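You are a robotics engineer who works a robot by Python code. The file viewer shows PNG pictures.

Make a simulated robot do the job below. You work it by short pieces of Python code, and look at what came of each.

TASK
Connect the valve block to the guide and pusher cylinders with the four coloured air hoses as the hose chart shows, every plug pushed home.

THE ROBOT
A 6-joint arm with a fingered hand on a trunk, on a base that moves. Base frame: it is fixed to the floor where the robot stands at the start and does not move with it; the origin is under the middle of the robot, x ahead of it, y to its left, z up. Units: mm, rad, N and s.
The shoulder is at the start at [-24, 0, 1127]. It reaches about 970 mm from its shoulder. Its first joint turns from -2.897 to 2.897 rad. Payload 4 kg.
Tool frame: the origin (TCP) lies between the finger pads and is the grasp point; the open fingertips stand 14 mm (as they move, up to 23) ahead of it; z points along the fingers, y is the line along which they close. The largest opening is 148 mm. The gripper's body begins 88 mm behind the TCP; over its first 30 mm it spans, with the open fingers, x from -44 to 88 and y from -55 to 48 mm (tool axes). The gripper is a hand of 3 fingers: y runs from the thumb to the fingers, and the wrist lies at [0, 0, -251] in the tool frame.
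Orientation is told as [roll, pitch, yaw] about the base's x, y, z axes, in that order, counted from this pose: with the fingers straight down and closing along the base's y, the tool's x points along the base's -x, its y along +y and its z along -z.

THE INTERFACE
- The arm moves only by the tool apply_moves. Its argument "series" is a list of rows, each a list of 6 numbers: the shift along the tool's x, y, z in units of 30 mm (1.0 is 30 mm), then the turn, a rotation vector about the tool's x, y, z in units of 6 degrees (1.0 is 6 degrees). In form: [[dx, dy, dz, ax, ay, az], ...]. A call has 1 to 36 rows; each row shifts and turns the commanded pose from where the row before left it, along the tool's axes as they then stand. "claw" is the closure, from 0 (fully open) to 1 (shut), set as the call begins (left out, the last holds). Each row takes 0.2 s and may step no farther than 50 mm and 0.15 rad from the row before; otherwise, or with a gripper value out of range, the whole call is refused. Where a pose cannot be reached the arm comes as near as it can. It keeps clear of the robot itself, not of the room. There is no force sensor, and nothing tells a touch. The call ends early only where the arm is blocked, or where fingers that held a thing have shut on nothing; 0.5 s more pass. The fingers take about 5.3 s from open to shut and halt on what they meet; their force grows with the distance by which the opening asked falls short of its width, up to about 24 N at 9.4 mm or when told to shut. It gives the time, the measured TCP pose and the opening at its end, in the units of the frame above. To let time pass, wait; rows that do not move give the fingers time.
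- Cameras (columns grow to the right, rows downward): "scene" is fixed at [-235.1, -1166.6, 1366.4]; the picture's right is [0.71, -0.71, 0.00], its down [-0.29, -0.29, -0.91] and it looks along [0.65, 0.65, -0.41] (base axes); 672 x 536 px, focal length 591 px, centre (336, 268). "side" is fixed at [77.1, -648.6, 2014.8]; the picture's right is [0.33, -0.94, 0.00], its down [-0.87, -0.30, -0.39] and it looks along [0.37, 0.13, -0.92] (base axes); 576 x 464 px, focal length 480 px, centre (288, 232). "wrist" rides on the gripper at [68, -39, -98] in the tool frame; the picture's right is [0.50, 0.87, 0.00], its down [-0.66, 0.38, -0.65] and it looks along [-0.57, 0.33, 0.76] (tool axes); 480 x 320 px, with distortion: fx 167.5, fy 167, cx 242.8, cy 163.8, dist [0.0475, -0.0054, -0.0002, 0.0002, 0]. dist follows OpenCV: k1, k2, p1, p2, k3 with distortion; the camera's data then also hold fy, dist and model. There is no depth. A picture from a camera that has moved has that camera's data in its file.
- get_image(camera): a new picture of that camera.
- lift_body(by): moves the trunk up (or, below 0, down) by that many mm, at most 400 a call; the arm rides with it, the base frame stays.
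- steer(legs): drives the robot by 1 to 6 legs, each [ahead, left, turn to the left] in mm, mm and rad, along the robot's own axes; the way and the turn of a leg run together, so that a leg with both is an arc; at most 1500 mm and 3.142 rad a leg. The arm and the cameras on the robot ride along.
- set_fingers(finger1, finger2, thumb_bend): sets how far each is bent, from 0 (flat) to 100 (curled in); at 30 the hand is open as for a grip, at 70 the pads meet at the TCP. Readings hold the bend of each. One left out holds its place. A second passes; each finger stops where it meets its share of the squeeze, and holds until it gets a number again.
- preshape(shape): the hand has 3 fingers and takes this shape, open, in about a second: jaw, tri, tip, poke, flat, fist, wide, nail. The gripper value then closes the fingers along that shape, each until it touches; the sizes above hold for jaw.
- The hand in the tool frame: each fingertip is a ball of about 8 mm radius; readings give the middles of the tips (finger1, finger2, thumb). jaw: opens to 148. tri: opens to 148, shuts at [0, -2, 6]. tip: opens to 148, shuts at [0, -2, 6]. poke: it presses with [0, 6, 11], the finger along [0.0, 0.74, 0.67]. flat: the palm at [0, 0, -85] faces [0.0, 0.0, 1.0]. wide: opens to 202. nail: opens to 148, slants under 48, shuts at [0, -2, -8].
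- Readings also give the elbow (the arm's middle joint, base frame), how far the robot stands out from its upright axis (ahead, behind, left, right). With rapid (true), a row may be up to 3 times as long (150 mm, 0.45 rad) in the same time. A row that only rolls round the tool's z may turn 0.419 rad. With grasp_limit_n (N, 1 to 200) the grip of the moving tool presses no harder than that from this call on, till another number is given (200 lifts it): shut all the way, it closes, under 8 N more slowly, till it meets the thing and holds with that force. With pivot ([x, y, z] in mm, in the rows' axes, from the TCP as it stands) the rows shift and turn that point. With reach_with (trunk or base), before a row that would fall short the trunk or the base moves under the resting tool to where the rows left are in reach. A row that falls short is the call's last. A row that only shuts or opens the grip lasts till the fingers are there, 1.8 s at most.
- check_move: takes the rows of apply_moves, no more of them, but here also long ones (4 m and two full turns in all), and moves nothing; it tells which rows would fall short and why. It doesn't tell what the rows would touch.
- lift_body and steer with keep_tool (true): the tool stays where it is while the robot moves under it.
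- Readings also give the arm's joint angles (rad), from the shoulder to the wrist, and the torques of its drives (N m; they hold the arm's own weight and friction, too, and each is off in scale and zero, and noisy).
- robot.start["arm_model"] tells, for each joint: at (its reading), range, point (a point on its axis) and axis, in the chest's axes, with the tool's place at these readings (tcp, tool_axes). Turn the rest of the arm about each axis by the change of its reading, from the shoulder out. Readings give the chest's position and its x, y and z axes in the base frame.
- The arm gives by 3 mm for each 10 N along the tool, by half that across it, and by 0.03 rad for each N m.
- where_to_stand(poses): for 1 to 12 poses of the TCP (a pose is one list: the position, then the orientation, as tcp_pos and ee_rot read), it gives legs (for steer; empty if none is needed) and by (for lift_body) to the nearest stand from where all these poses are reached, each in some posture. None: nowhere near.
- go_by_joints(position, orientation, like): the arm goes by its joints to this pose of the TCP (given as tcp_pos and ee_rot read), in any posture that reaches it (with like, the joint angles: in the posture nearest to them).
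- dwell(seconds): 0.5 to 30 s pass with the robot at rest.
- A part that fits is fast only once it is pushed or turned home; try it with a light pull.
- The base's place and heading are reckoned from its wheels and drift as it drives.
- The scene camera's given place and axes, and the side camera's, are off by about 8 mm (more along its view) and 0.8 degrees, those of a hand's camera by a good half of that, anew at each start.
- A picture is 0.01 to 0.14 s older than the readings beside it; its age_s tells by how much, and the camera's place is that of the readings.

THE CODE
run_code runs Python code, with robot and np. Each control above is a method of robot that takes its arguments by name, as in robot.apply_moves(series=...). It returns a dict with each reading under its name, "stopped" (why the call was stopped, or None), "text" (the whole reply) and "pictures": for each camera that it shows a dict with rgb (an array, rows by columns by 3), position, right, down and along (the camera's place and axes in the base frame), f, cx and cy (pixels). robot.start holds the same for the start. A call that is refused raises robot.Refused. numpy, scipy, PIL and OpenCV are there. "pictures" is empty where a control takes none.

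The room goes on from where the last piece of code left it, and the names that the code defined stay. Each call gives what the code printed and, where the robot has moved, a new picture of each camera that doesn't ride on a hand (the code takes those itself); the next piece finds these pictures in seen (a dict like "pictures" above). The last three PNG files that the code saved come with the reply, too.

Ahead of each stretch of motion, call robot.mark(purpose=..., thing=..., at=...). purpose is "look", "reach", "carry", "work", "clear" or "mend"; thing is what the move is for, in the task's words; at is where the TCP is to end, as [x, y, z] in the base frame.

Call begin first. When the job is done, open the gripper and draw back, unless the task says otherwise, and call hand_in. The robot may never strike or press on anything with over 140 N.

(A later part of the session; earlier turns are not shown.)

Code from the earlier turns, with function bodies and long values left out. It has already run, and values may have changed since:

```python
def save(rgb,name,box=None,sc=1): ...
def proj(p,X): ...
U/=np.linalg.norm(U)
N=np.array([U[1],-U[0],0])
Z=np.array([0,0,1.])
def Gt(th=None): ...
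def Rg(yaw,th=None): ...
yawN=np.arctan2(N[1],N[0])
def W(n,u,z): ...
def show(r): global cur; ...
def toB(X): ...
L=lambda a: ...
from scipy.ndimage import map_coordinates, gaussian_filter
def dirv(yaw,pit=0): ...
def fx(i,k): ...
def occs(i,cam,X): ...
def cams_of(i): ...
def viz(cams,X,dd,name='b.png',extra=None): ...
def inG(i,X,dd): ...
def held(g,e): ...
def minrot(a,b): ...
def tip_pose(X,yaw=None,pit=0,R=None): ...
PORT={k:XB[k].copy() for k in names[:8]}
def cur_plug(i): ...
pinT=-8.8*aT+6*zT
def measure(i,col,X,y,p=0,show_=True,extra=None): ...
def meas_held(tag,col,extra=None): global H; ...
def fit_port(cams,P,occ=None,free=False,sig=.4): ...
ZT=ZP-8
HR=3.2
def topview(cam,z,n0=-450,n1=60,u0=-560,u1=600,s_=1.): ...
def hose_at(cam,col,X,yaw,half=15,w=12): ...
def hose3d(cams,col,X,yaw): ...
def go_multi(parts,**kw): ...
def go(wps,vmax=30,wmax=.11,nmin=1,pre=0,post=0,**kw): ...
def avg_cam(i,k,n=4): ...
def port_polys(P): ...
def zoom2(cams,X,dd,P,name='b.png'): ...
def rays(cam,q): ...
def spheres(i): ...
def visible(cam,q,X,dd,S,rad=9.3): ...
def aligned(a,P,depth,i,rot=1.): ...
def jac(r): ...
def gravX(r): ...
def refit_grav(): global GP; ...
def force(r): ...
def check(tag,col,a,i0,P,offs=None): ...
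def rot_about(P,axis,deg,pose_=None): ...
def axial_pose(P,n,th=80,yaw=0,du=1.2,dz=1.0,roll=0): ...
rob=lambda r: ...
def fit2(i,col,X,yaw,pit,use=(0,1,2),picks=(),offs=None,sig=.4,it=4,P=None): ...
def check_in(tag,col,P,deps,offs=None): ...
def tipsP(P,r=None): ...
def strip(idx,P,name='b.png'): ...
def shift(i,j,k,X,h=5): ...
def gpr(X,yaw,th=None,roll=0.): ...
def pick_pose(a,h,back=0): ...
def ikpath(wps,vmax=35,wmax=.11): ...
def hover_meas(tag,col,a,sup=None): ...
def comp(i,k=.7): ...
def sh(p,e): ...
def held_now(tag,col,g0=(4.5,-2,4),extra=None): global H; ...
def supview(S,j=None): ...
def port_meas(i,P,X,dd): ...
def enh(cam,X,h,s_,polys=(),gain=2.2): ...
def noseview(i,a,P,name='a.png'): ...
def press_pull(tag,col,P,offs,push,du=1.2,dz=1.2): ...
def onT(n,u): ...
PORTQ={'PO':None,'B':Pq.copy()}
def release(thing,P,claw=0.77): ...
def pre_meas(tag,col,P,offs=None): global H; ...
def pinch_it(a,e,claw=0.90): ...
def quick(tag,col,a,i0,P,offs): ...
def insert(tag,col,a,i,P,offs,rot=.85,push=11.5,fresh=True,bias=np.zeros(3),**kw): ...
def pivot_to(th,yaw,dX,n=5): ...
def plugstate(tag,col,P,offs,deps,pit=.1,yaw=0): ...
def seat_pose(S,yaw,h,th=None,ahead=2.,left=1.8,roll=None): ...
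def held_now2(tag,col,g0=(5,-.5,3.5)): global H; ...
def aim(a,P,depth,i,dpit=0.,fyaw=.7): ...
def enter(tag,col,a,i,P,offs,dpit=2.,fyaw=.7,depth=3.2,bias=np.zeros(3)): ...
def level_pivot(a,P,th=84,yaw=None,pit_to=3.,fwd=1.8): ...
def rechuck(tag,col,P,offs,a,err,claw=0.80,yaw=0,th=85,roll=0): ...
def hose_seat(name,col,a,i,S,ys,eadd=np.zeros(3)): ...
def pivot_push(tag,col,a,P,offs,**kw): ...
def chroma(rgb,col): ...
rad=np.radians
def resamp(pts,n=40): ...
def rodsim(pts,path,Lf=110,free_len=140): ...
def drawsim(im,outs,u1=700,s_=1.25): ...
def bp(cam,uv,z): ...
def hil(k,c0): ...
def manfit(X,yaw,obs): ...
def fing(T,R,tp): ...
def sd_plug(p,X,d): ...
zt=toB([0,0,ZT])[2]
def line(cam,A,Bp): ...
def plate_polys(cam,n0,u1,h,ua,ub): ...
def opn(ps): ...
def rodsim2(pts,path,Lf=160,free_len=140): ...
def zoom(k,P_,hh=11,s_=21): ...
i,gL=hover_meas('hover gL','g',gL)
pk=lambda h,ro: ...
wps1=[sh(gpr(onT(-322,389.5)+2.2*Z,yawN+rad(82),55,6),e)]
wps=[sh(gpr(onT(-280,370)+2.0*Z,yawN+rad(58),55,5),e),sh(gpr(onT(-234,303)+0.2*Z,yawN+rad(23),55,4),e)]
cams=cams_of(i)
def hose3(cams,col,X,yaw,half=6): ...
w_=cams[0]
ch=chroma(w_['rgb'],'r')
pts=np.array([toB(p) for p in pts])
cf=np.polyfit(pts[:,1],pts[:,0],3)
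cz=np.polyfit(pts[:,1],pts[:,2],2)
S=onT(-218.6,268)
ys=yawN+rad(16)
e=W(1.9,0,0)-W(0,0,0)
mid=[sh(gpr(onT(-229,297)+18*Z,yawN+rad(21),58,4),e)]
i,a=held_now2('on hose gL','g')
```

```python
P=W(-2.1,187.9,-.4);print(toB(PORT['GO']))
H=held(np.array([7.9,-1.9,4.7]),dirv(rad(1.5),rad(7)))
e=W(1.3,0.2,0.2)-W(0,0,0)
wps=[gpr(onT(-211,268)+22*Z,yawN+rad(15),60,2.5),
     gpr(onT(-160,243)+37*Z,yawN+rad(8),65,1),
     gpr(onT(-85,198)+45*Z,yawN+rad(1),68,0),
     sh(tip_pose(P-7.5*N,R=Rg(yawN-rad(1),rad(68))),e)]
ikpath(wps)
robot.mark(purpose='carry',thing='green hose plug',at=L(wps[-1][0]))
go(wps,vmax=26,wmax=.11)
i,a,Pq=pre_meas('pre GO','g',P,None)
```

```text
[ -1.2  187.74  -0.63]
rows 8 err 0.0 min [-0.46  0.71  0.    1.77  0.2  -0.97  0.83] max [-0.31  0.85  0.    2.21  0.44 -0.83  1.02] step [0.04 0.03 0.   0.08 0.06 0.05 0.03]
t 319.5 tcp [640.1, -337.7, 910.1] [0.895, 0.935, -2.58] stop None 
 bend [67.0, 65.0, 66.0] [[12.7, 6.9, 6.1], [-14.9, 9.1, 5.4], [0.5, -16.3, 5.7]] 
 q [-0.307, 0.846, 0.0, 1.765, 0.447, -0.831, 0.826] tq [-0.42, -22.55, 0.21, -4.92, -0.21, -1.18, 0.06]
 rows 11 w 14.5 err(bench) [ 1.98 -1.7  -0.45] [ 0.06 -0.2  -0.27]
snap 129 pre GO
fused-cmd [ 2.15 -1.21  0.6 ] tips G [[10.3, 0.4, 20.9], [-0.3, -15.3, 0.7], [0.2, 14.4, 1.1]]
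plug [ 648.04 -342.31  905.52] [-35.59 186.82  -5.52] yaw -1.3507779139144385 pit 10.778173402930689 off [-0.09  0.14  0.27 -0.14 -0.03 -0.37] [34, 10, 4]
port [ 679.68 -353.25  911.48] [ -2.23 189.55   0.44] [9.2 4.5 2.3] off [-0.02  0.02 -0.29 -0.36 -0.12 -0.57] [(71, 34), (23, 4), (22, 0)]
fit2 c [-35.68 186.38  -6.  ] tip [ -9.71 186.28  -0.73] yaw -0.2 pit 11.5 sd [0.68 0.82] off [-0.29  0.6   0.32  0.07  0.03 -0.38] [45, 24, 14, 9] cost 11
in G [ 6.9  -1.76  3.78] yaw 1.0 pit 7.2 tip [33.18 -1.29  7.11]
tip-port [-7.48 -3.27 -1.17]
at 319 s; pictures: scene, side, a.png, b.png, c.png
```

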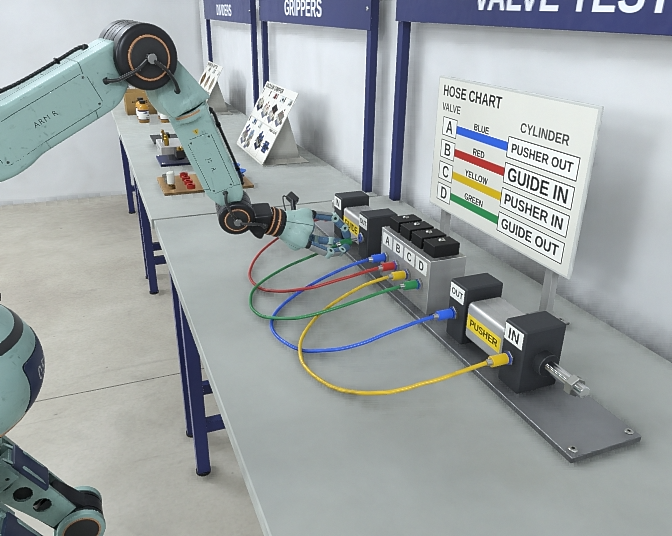

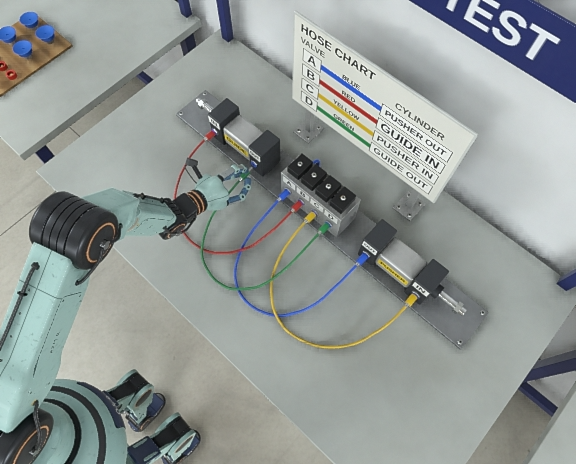

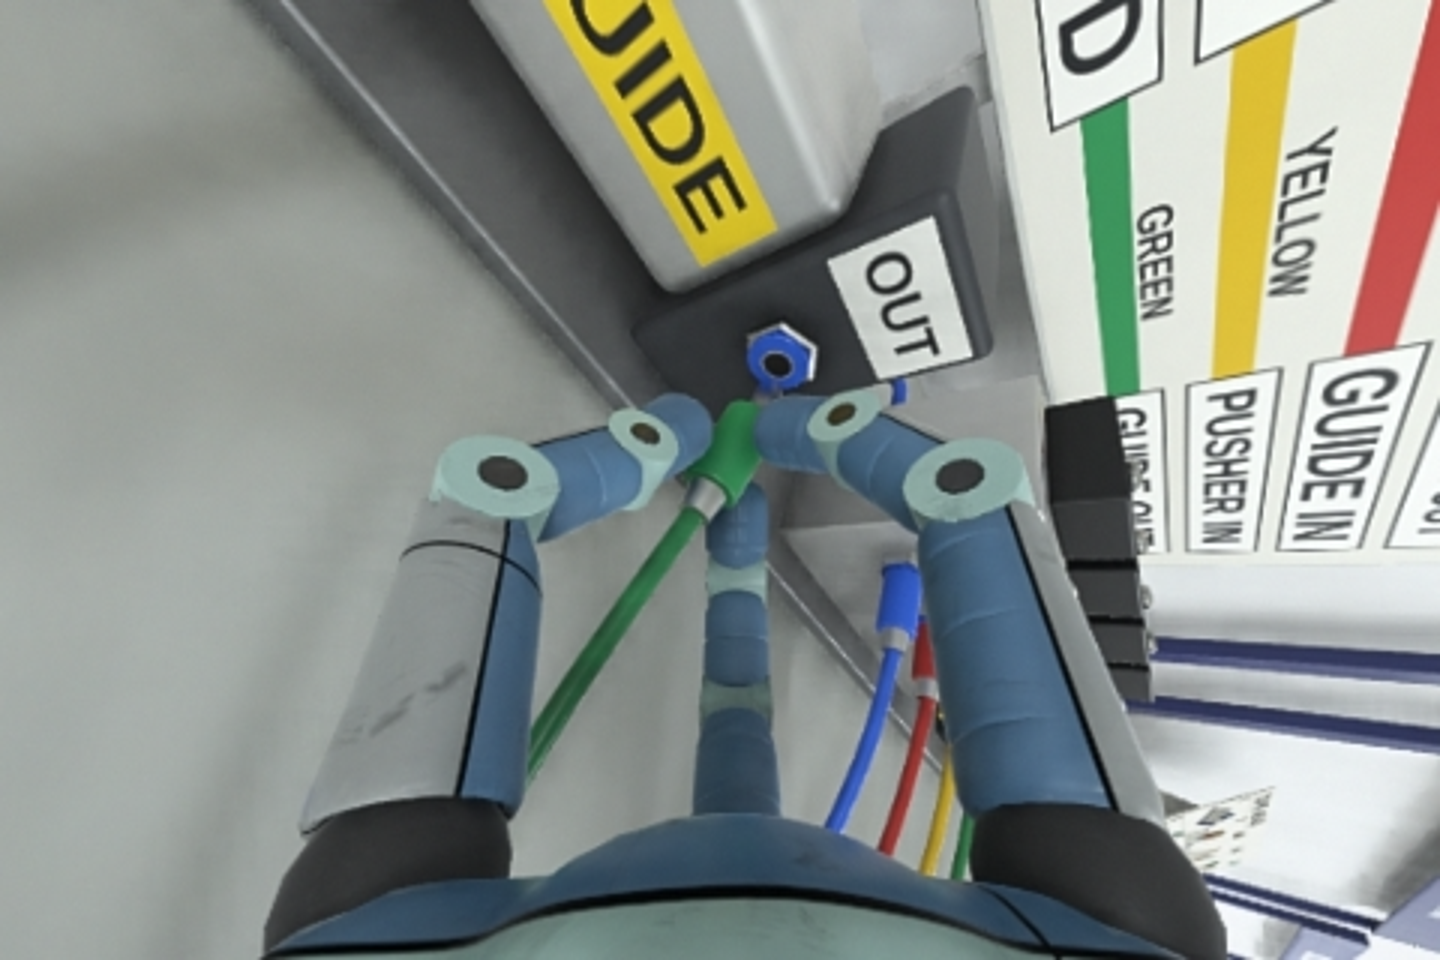

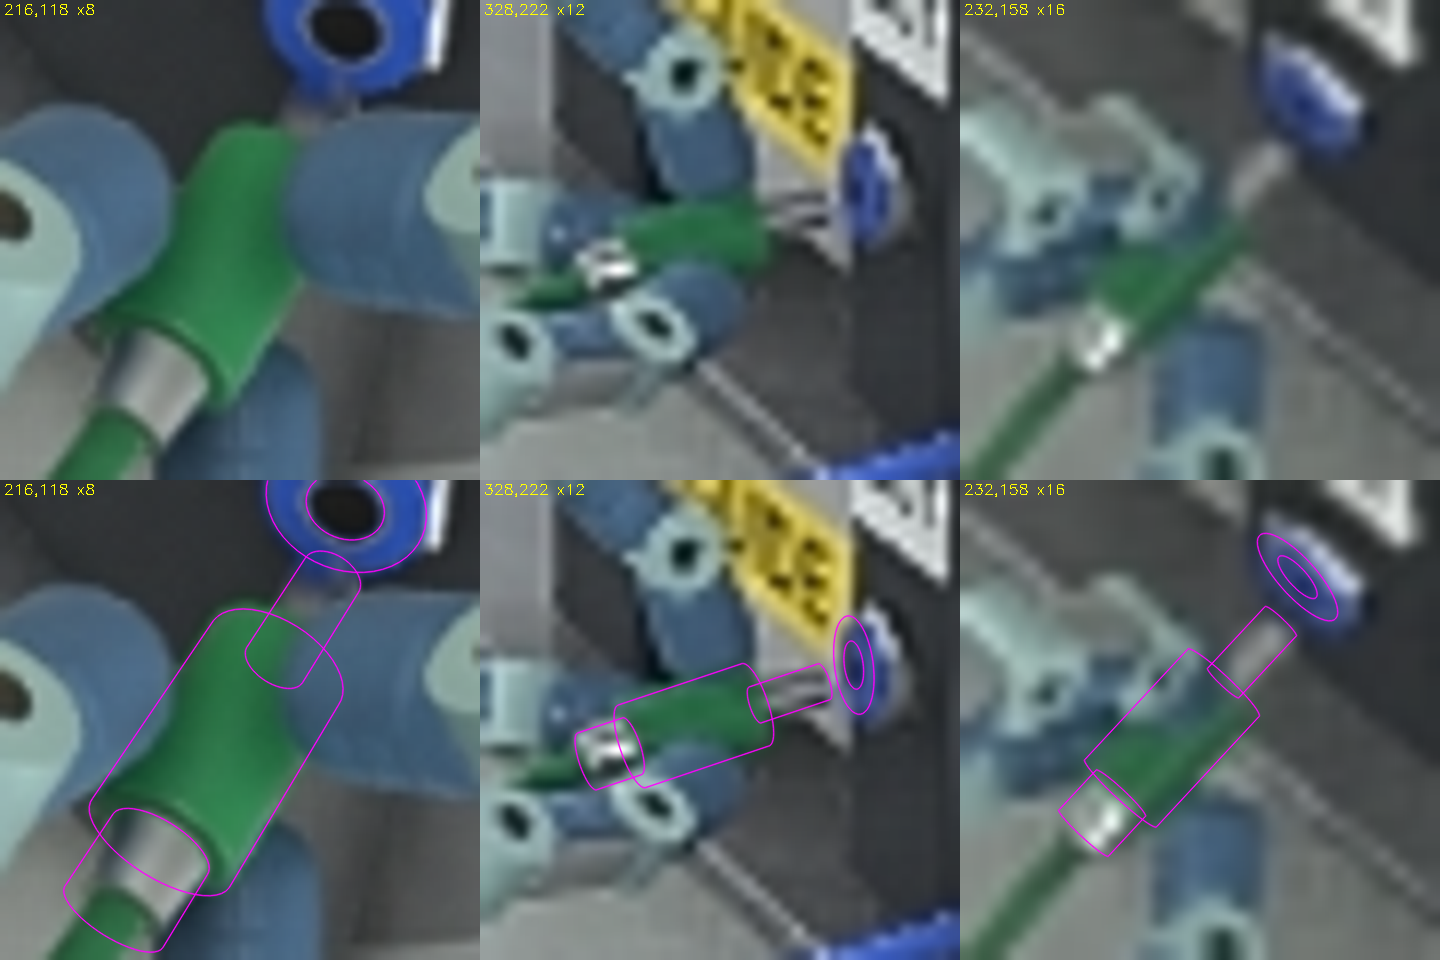

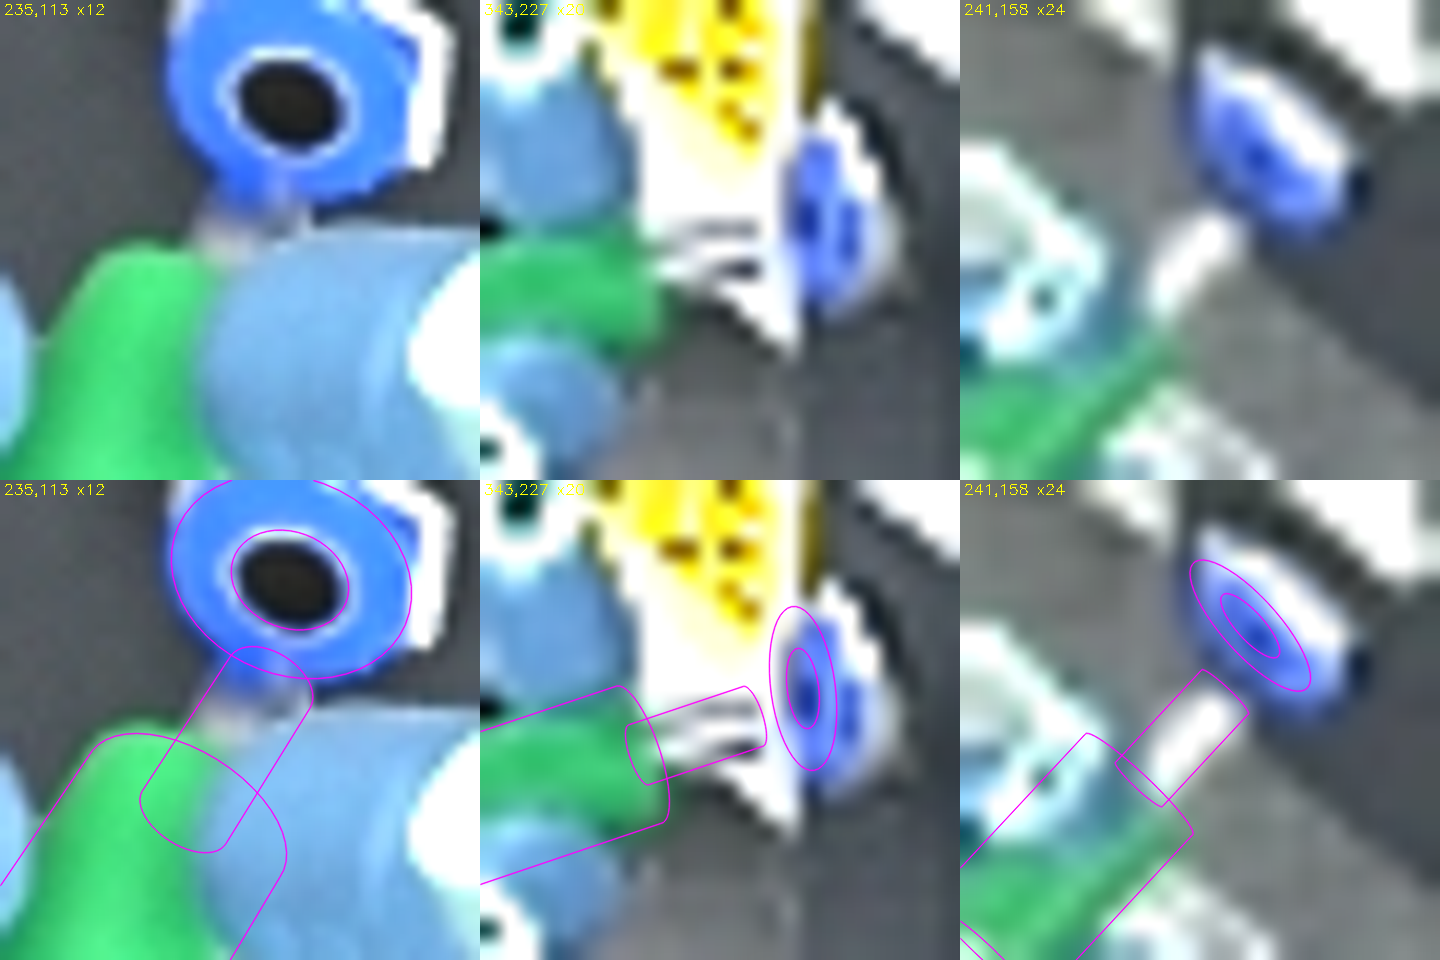

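```python
OFFO=[0,.05,-.25,-.33,-.12,-.55];PORTQ['GO']=Pq
robot.mark(purpose='work',thing='green hose plug into guide OUT',at=L(Pq-18*N))
i,a=enter('GO','g',a,i,Pq,OFFO,dpit=0,fyaw=.5,bias=-.6*U-.4*Z)
save(np.hstack([zoom(i-1,Pq),zoom(i,Pq)]),'c.png')
```

```text
snap 130 again GO
fit2 c [-35.92 186.8   -5.46] tip [ -9.96 186.6   -0.14] yaw -0.4 pit 11.6 sd [0.67 0.79] off [-0.17  0.34  0.11 -0.21 -0.06 -0.65] [45, 24, 14, 8] cost 9
in G [ 6.69 -1.35  4.34] yaw 0.8 pit 7.3 tip [32.97 -0.96  7.72]
tip-port [-7.74 -2.95 -0.58]
t 320.2 tcp [646.4, -336.1, 910.6] [0.895, 0.935, -2.58] stop None 
 bend [67.0, 65.0, 66.0] [[12.7, 6.9, 6.1], [-14.9, 9.1, 5.4], [0.5, -16.3, 5.7]] 
 q [-0.307, 0.855, 0.0, 1.745, 0.452, -0.819, 0.817] tq [-0.23, -22.75, 0.23, -5.31, -0.19, -1.19, 0.06]
 rows 3 w 14.5 err(bench) [ 1.17  0.09 -0.13] [ 0.06 -0.2  -0.48]
snap 131 mouth GO
fit2 c [-30.23 189.13  -5.77] tip [ -4.29 189.28  -0.34] yaw 0.3 pit 11.8 sd [0.68 0.8 ] off [ 0.02  0.26  0.23 -0.04 -0.25 -0.61] [45, 24, 15, 10] cost 9
in G [ 7.34 -1.77  3.99] yaw 1.6 pit 7.6 tip [33.6  -1.06  7.5 ]
tip-port [-2.07 -0.27 -0.78]
t 321.1 tcp [650.7, -338.9, 911.7] [0.897, 0.936, -2.576] stop None 
 bend [67.0, 65.0, 66.0] [[11.8, 7.1, 5.9], [-14.9, 9.0, 7.5], [0.5, -16.3, 5.7]] 
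 q [-0.305, 0.86, 0.0, 1.726, 0.454, -0.805, 0.812] tq [-0.23, -22.41, 0.32, -5.95, -0.19, -1.15, 0.09]
 rows 2 w 14.0 err(bench) [ 0.97 -0.42  0.58] [ 0.07 -0.28 -0.35]
  tips [[-21.7, 1.0, 10.8], [-28.7, -13.8, -10.4], [-29.6, 15.8, -9.0]] mean [-26.7   1.   -2.9] r [13.8 17.4 16.3] F [ 3.6  0.2 -1.5]
snap 132 in GO
fit2 c [-26.71 189.53  -4.82] tip [ -1.1  190.47   1.9 ] yaw 2.1 pit 14.7 sd [0.77 0.86] off [ 0.01  0.35  0.05 -0.22 -0.36 -0.71] [44, 23, 13, 9] cost 10
in G [ 5.95 -1.38  4.49] yaw 3.3 pit 10.5 tip [31.97  0.1   9.3 ]
tip-port [1.13 0.92 1.46]
at 321 s; pictures: scene, side, a.png, b.png, c.png
```

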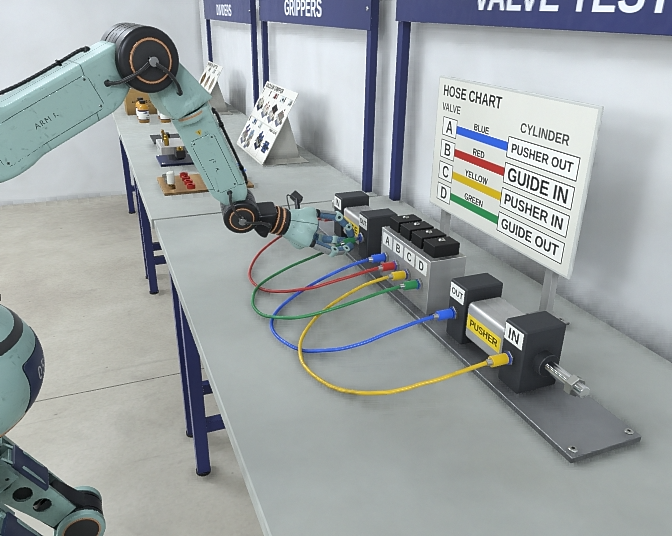

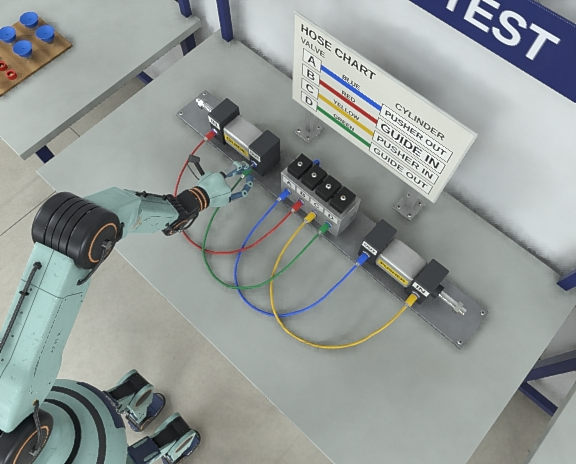

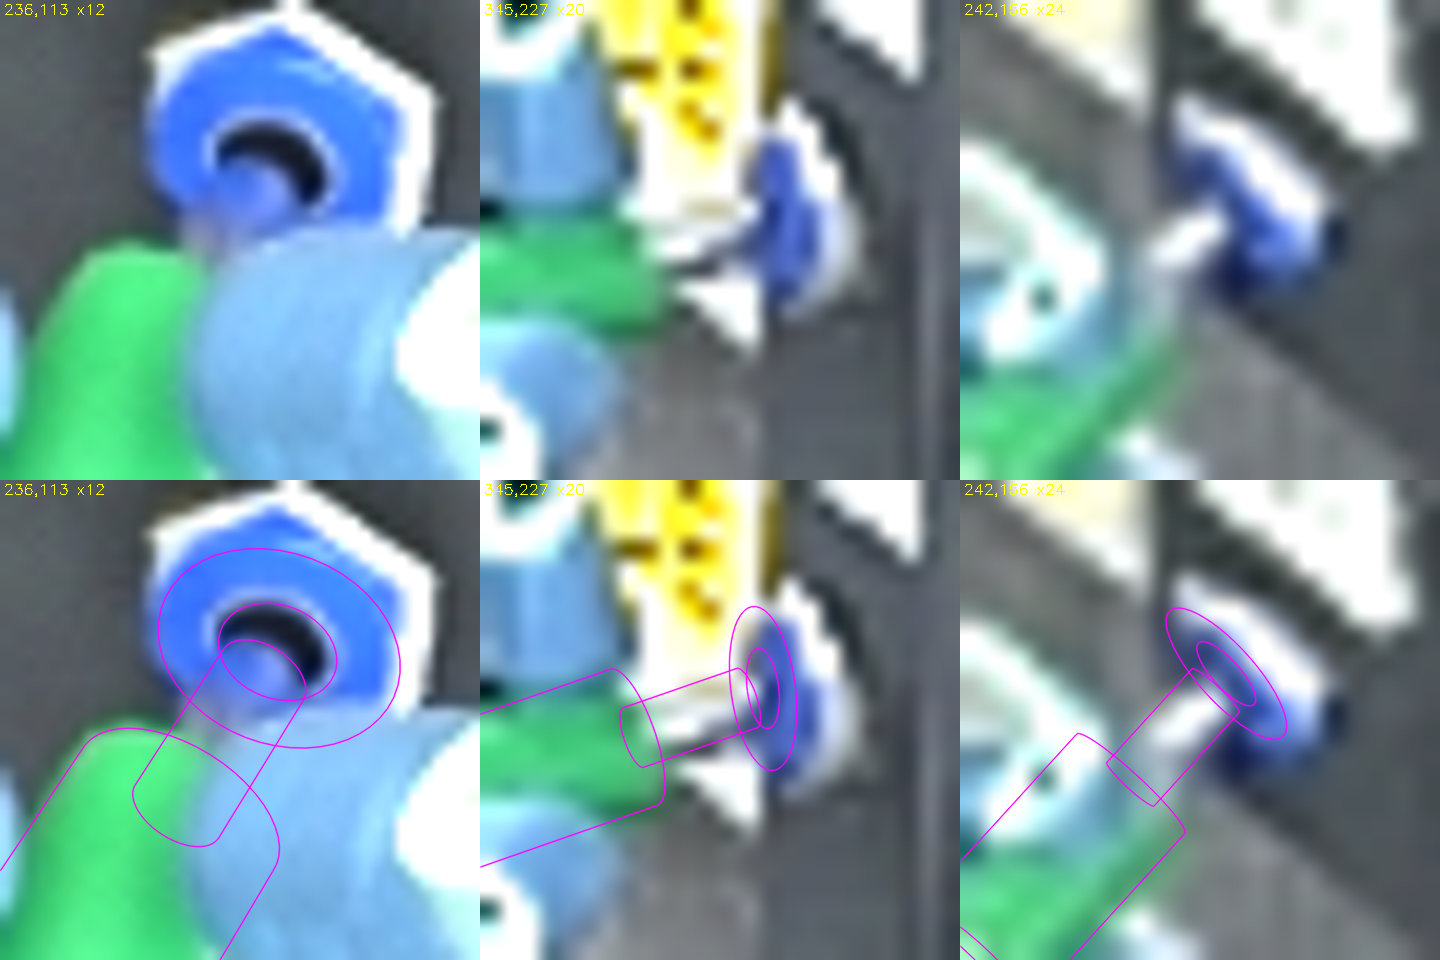

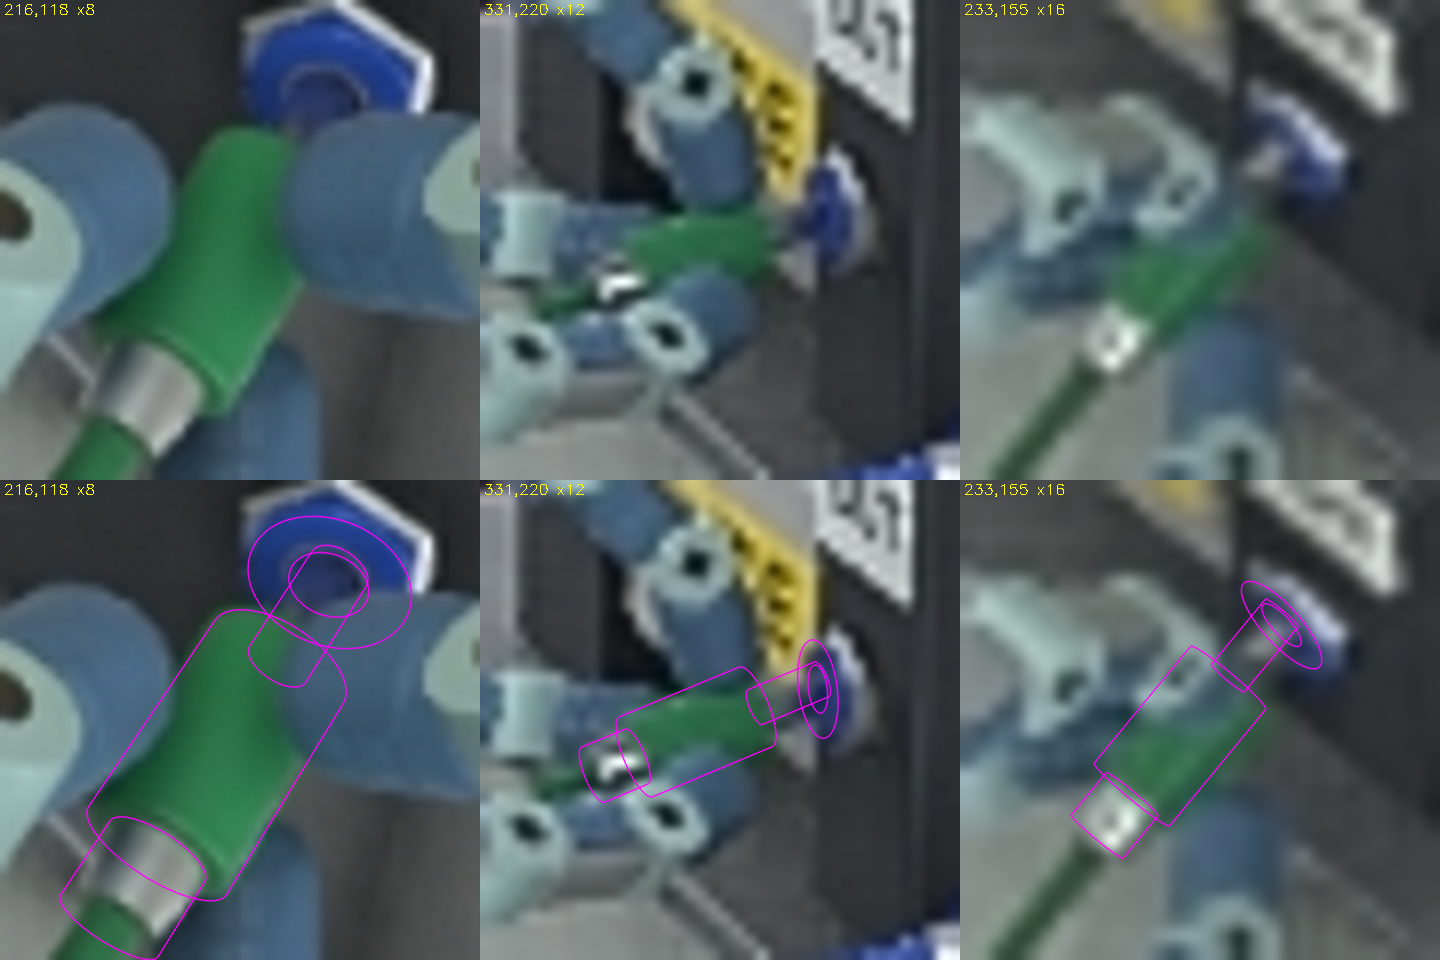

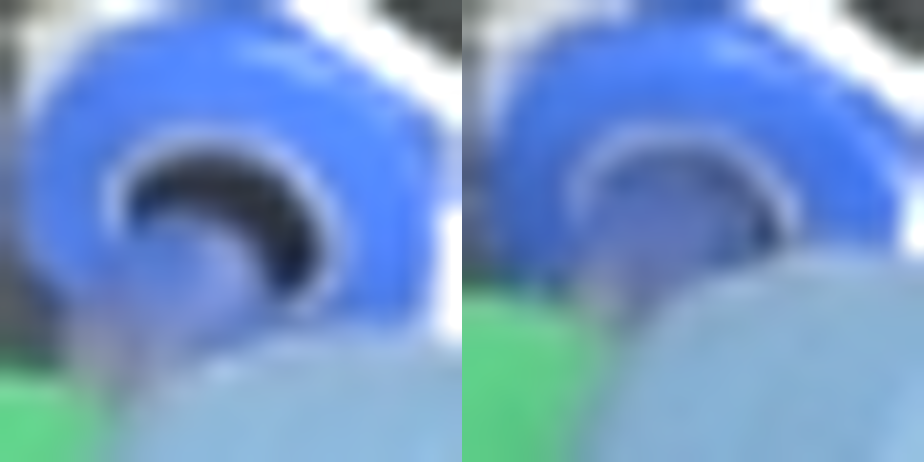

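```python
a_=(a[0],yawN+rad(.8),a[2])
i,a=pivot_push('GO','g',a_,Pq,OFFO,fwd=2.)
```

```text
dX [0.99 0.26 5.76] yaw -0.7854885828598899
t 322.9 tcp [649.9, -336.3, 915.5] [1.37, 1.036, -2.181] stop None 
 bend [67.0, 65.0, 66.0] [[11.8, 7.1, 5.9], [-15.0, 8.6, 6.1], [0.5, -16.3, 5.7]] 
 q [-0.314, 0.99, 0.0, 1.714, 0.37, -1.189, 0.895] tq [-0.61, -23.64, 0.28, -5.22, -0.22, -1.61, 0.09]
 rows 8 w 14.0 err(bench) [ 0.82  1.35 -0.14] [-0.14 -0.16 -0.48]
  tips [[-26.8, 3.1, 17.1], [-29.2, -11.6, -5.2], [-28.9, 17.8, -4.3]] mean [-28.3   3.1   2.5] r [13.8 17.3 16.3] F [0.8 0.2 0.8]
snap 133 pivot GO
fused-cmd [ 0.71  0.65 -0.01] tips G [[9.8, -0.2, 20.3], [0.1, -14.9, 0.1], [0.2, 14.4, 1.1]]
fit2 c [-26.39 189.77  -1.66] tip [ -0.08 190.19   1.47] yaw 0.9 pit 6.8 sd [0.61 0.7 ] off [ 0.    0.11  0.08 -0.19 -0.16 -0.53] [50, 29, 17, 8] cost 14
in G [ 5.77 -2.4   1.19] yaw 2.0 pit -13.4 tip [31.53 -1.49 -4.93]
tip-port [2.15 0.64 1.03]
along [-0.42 -5.65 -4.81] perp [[-2.3, 2.2, 19.4], [0.5, -12.4, -2.3], [-0.1, 16.9, -1.5]]
grip point [-28.14   0.15  -2.58]
t 324.1 tcp [657.7, -340.5, 915.8] [1.372, 1.037, -2.179] stop None 
 bend [71.0, 67.0, 66.0] [[6.5, 3.9, 3.6], [-11.9, 8.9, 5.3], [0.4, -14.7, 6.1]] 
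 q [-0.307, 0.998, 0.0, 1.684, 0.365, -1.168, 0.89] tq [0.74, -24.51, 0.23, -6.17, -0.06, -1.54, 0.08]
 rows 4 w 14.5 err(bench) [-0.5   0.71 -0.14] [-0.09 -0.23 -0.46]
  tips [[-20.9, 2.6, 11.5], [-20.9, -11.0, -2.0], [-19.6, 15.6, -3.3]] mean [-20.5   2.4   2.1] r [ 7.6 14.9 14.7] F [ 4.6 -0.6  0. ]
snap 134 push GO
fused-cmd [-0.69 -0.09  0.29] tips G [[5.0, -0.1, 15.8], [0.7, -13.7, 3.0], [0.9, 12.9, 1.6]]
fit2 c [-20.64 188.84  -1.58] tip [  5.6  189.96   1.94] yaw 2.5 pit 7.6 sd [0.9  1.04] off [-0.13  0.26  0.21 -0.29 -0.14 -0.54] [35, 29, 7, 6] cost 9
in G [ 2.76 -2.58  1.74] yaw 3.6 pit -12.6 tip [28.58 -0.94 -4.03]
tip-port [7.82 0.41 1.5 ]
along [-0.71 -3.   -0.84] perp [[-2.0, 2.6, 14.0], [0.4, -10.9, 0.8], [-0.6, 15.6, -0.7]]
at 324 s; pictures: scene, side, a.png, b.png
```

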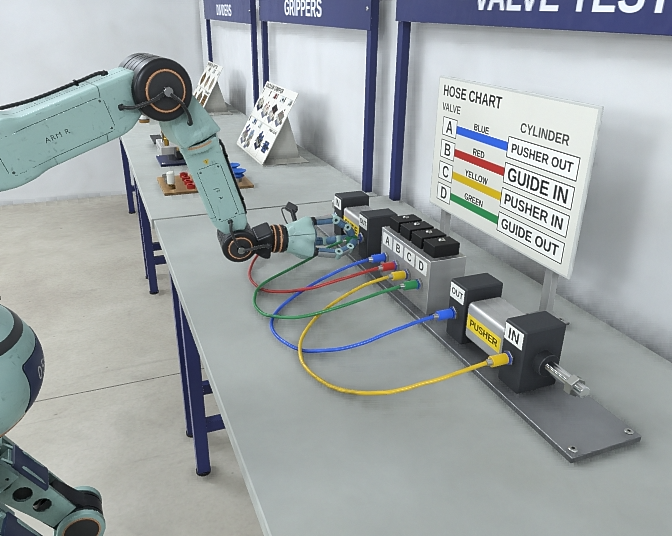

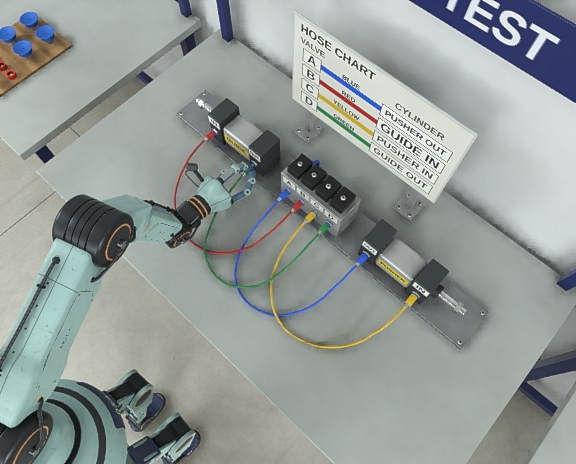

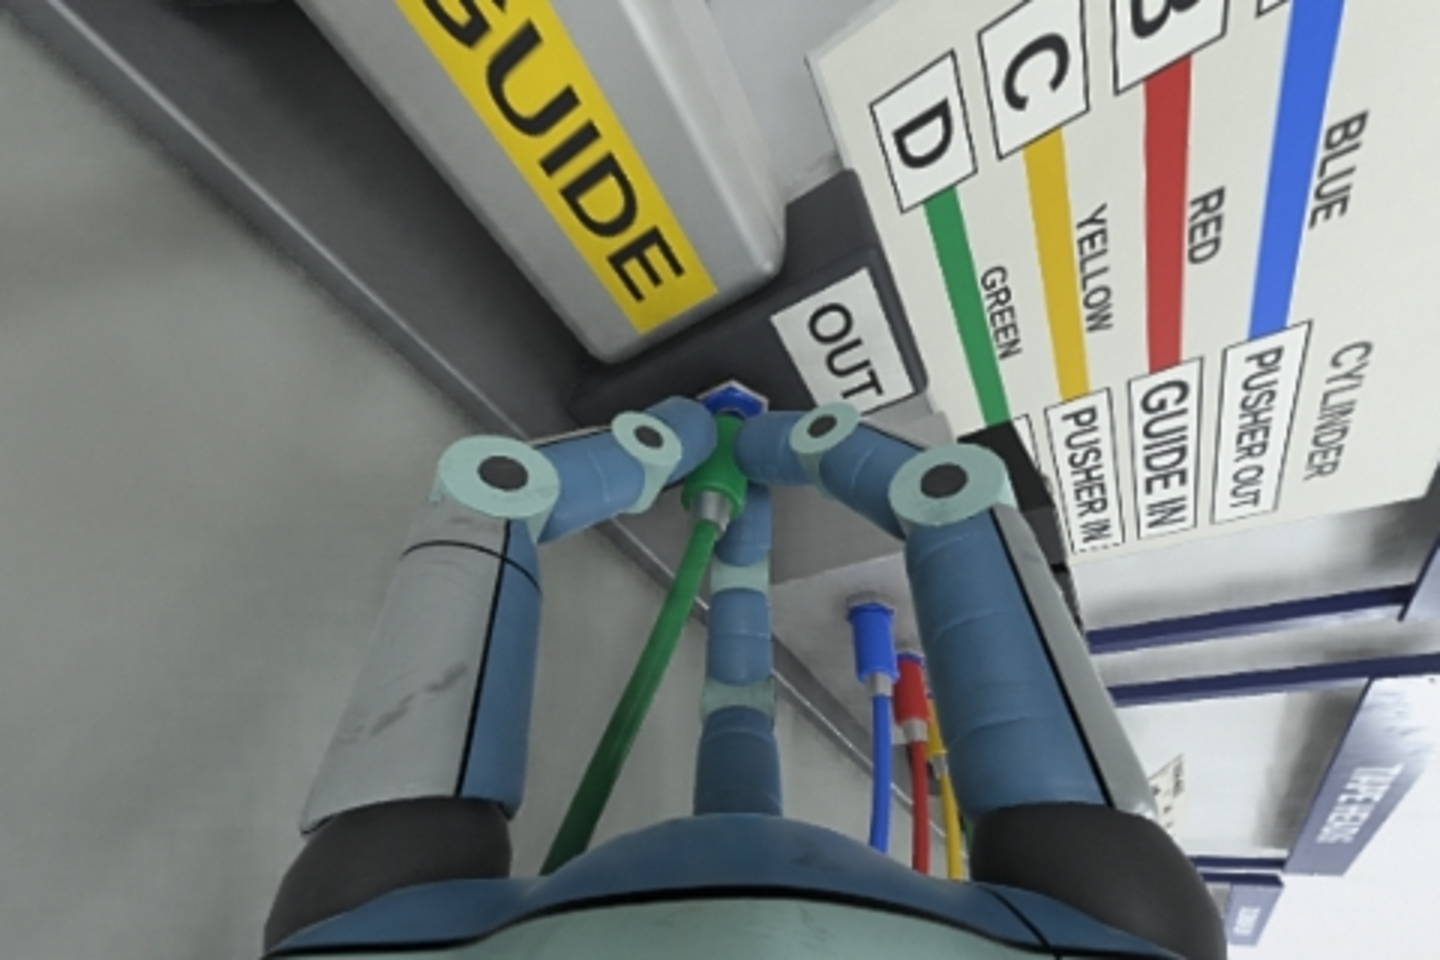

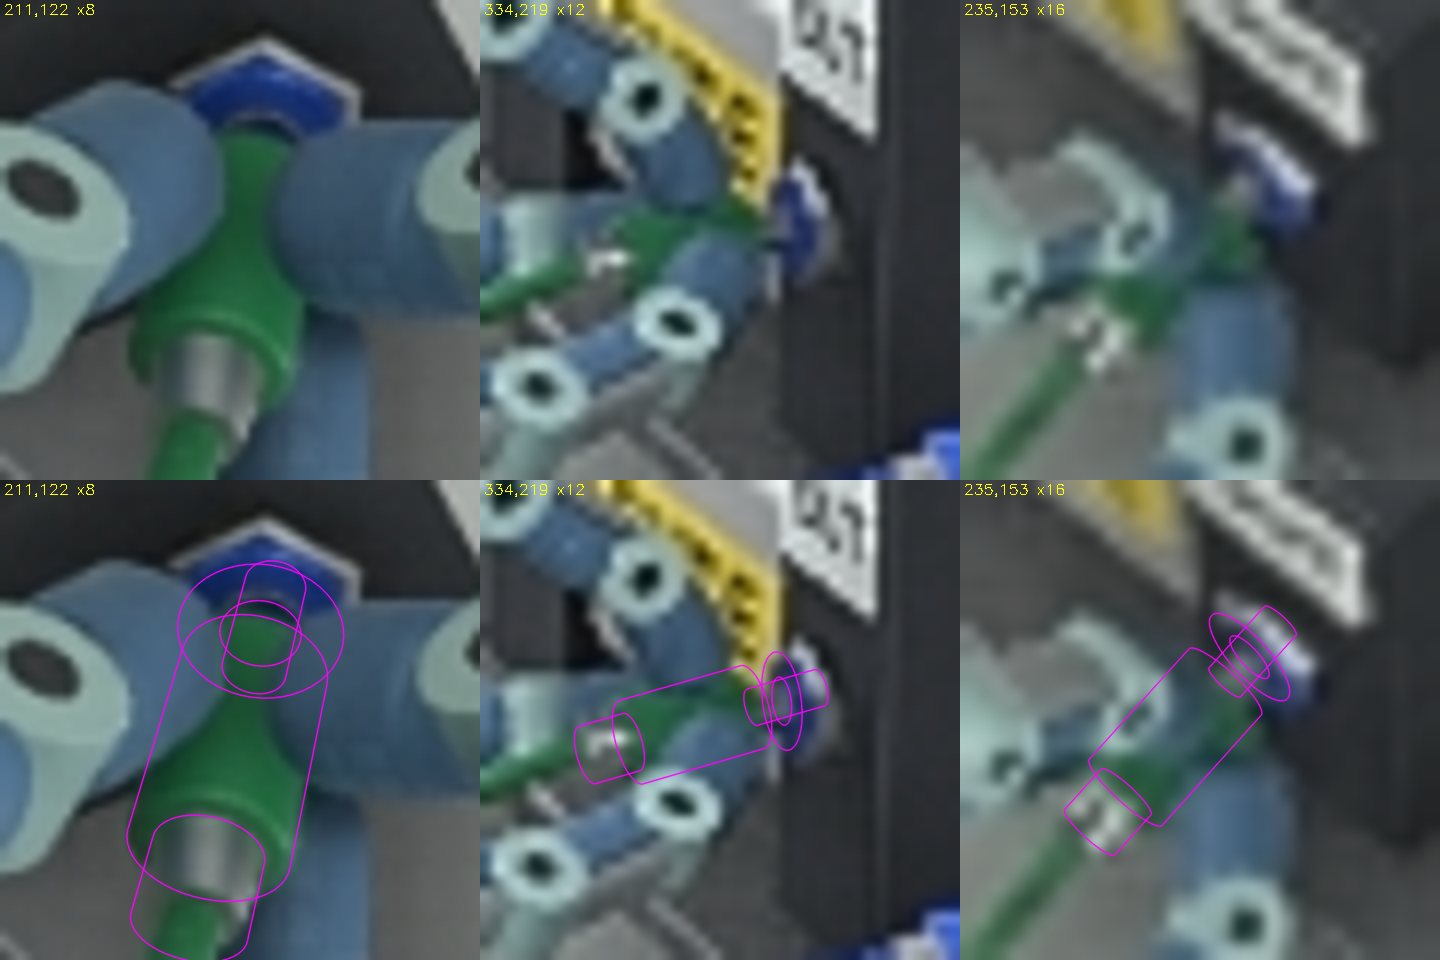

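```python
a2=rechuck('GO','g',Pq,OFFO,a,err=(.8,.3,0.),yaw=0)
```

```text
t 326.2 tcp [653.4, -342.6, 910.5] [1.402, 1.043, -2.137] stop None 
 bend [62.0, 62.0, 62.0] [[18.6, 11.8, 5.6], [-20.0, 11.5, 5.6], [0.3, -22.7, 6.2]] 
 q [-0.297, 1.016, 0.0, 1.689, 0.333, -1.203, 0.911] tq [-0.19, -23.22, 0.24, -4.1, -0.15, -1.21, 0.1]
 rows 5 w 30.1 err(bench) [1.51 0.   0.15] [ 0.11 -0.15 -0.32]
  tips [[-20.9, -1.8, 20.5], [-23.9, -20.8, -13.0], [-23.0, 19.0, -12.5]] mean [-22.6  -1.2  -1.7] r [22.  23.1 22.7] F [-0.4  0.1 -0.7]
t 328.2 tcp [653.5, -342.6, 910.9] [1.406, 1.04, -2.133] stop None 
 bend [68.0, 68.0, 66.0] [[10.6, 7.0, 5.8], [-10.1, 5.9, 5.1], [-0.2, -15.0, 5.9]] 
 q [-0.297, 1.016, 0.0, 1.689, 0.332, -1.203, 0.909] tq [-0.25, -22.8, 0.21, -3.79, -0.01, -1.03, 0.08]
 rows 3 w 11.9 err(bench) [1.6  0.04 0.55] [-0.07 -0.24 -0.29]
  tips [[-21.4, -1.6, 11.6], [-23.7, -11.0, -6.8], [-22.9, 12.1, -8.7]] mean [-22.7  -0.2  -1.3] r [12.7 11.7 15. ] F [-0.5 -0.3 -1.5]
snap 135 chuck GO
fused-cmd [ 1.79 -0.05  0.76] tips G [[9.2, -0.8, 19.4], [0.5, -10.2, 3.1], [0.4, 12.9, 1.1]]
fit2 c [-20.83 188.34  -1.9 ] tip [  5.37 190.12   1.6 ] yaw 3.9 pit 7.6 sd [0.57 0.62] off [ 0.12  0.27  0.28 -0.05 -0.36 -0.72] [44, 30, 8, 8] cost 12
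in G [ 6.57 -0.27  5.28] yaw 4.3 pit -13.6 tip [32.26  1.65 -0.94]
tip-port [7.6  0.57 1.16]
along [-0.76 -6.08 -4.04] perp [[-1.9, -0.4, 14.2], [1.1, -9.5, -3.4], [-0.2, 13.4, -5.6]]
at 328 s; pictures: scene, side, a.png, b.png
```

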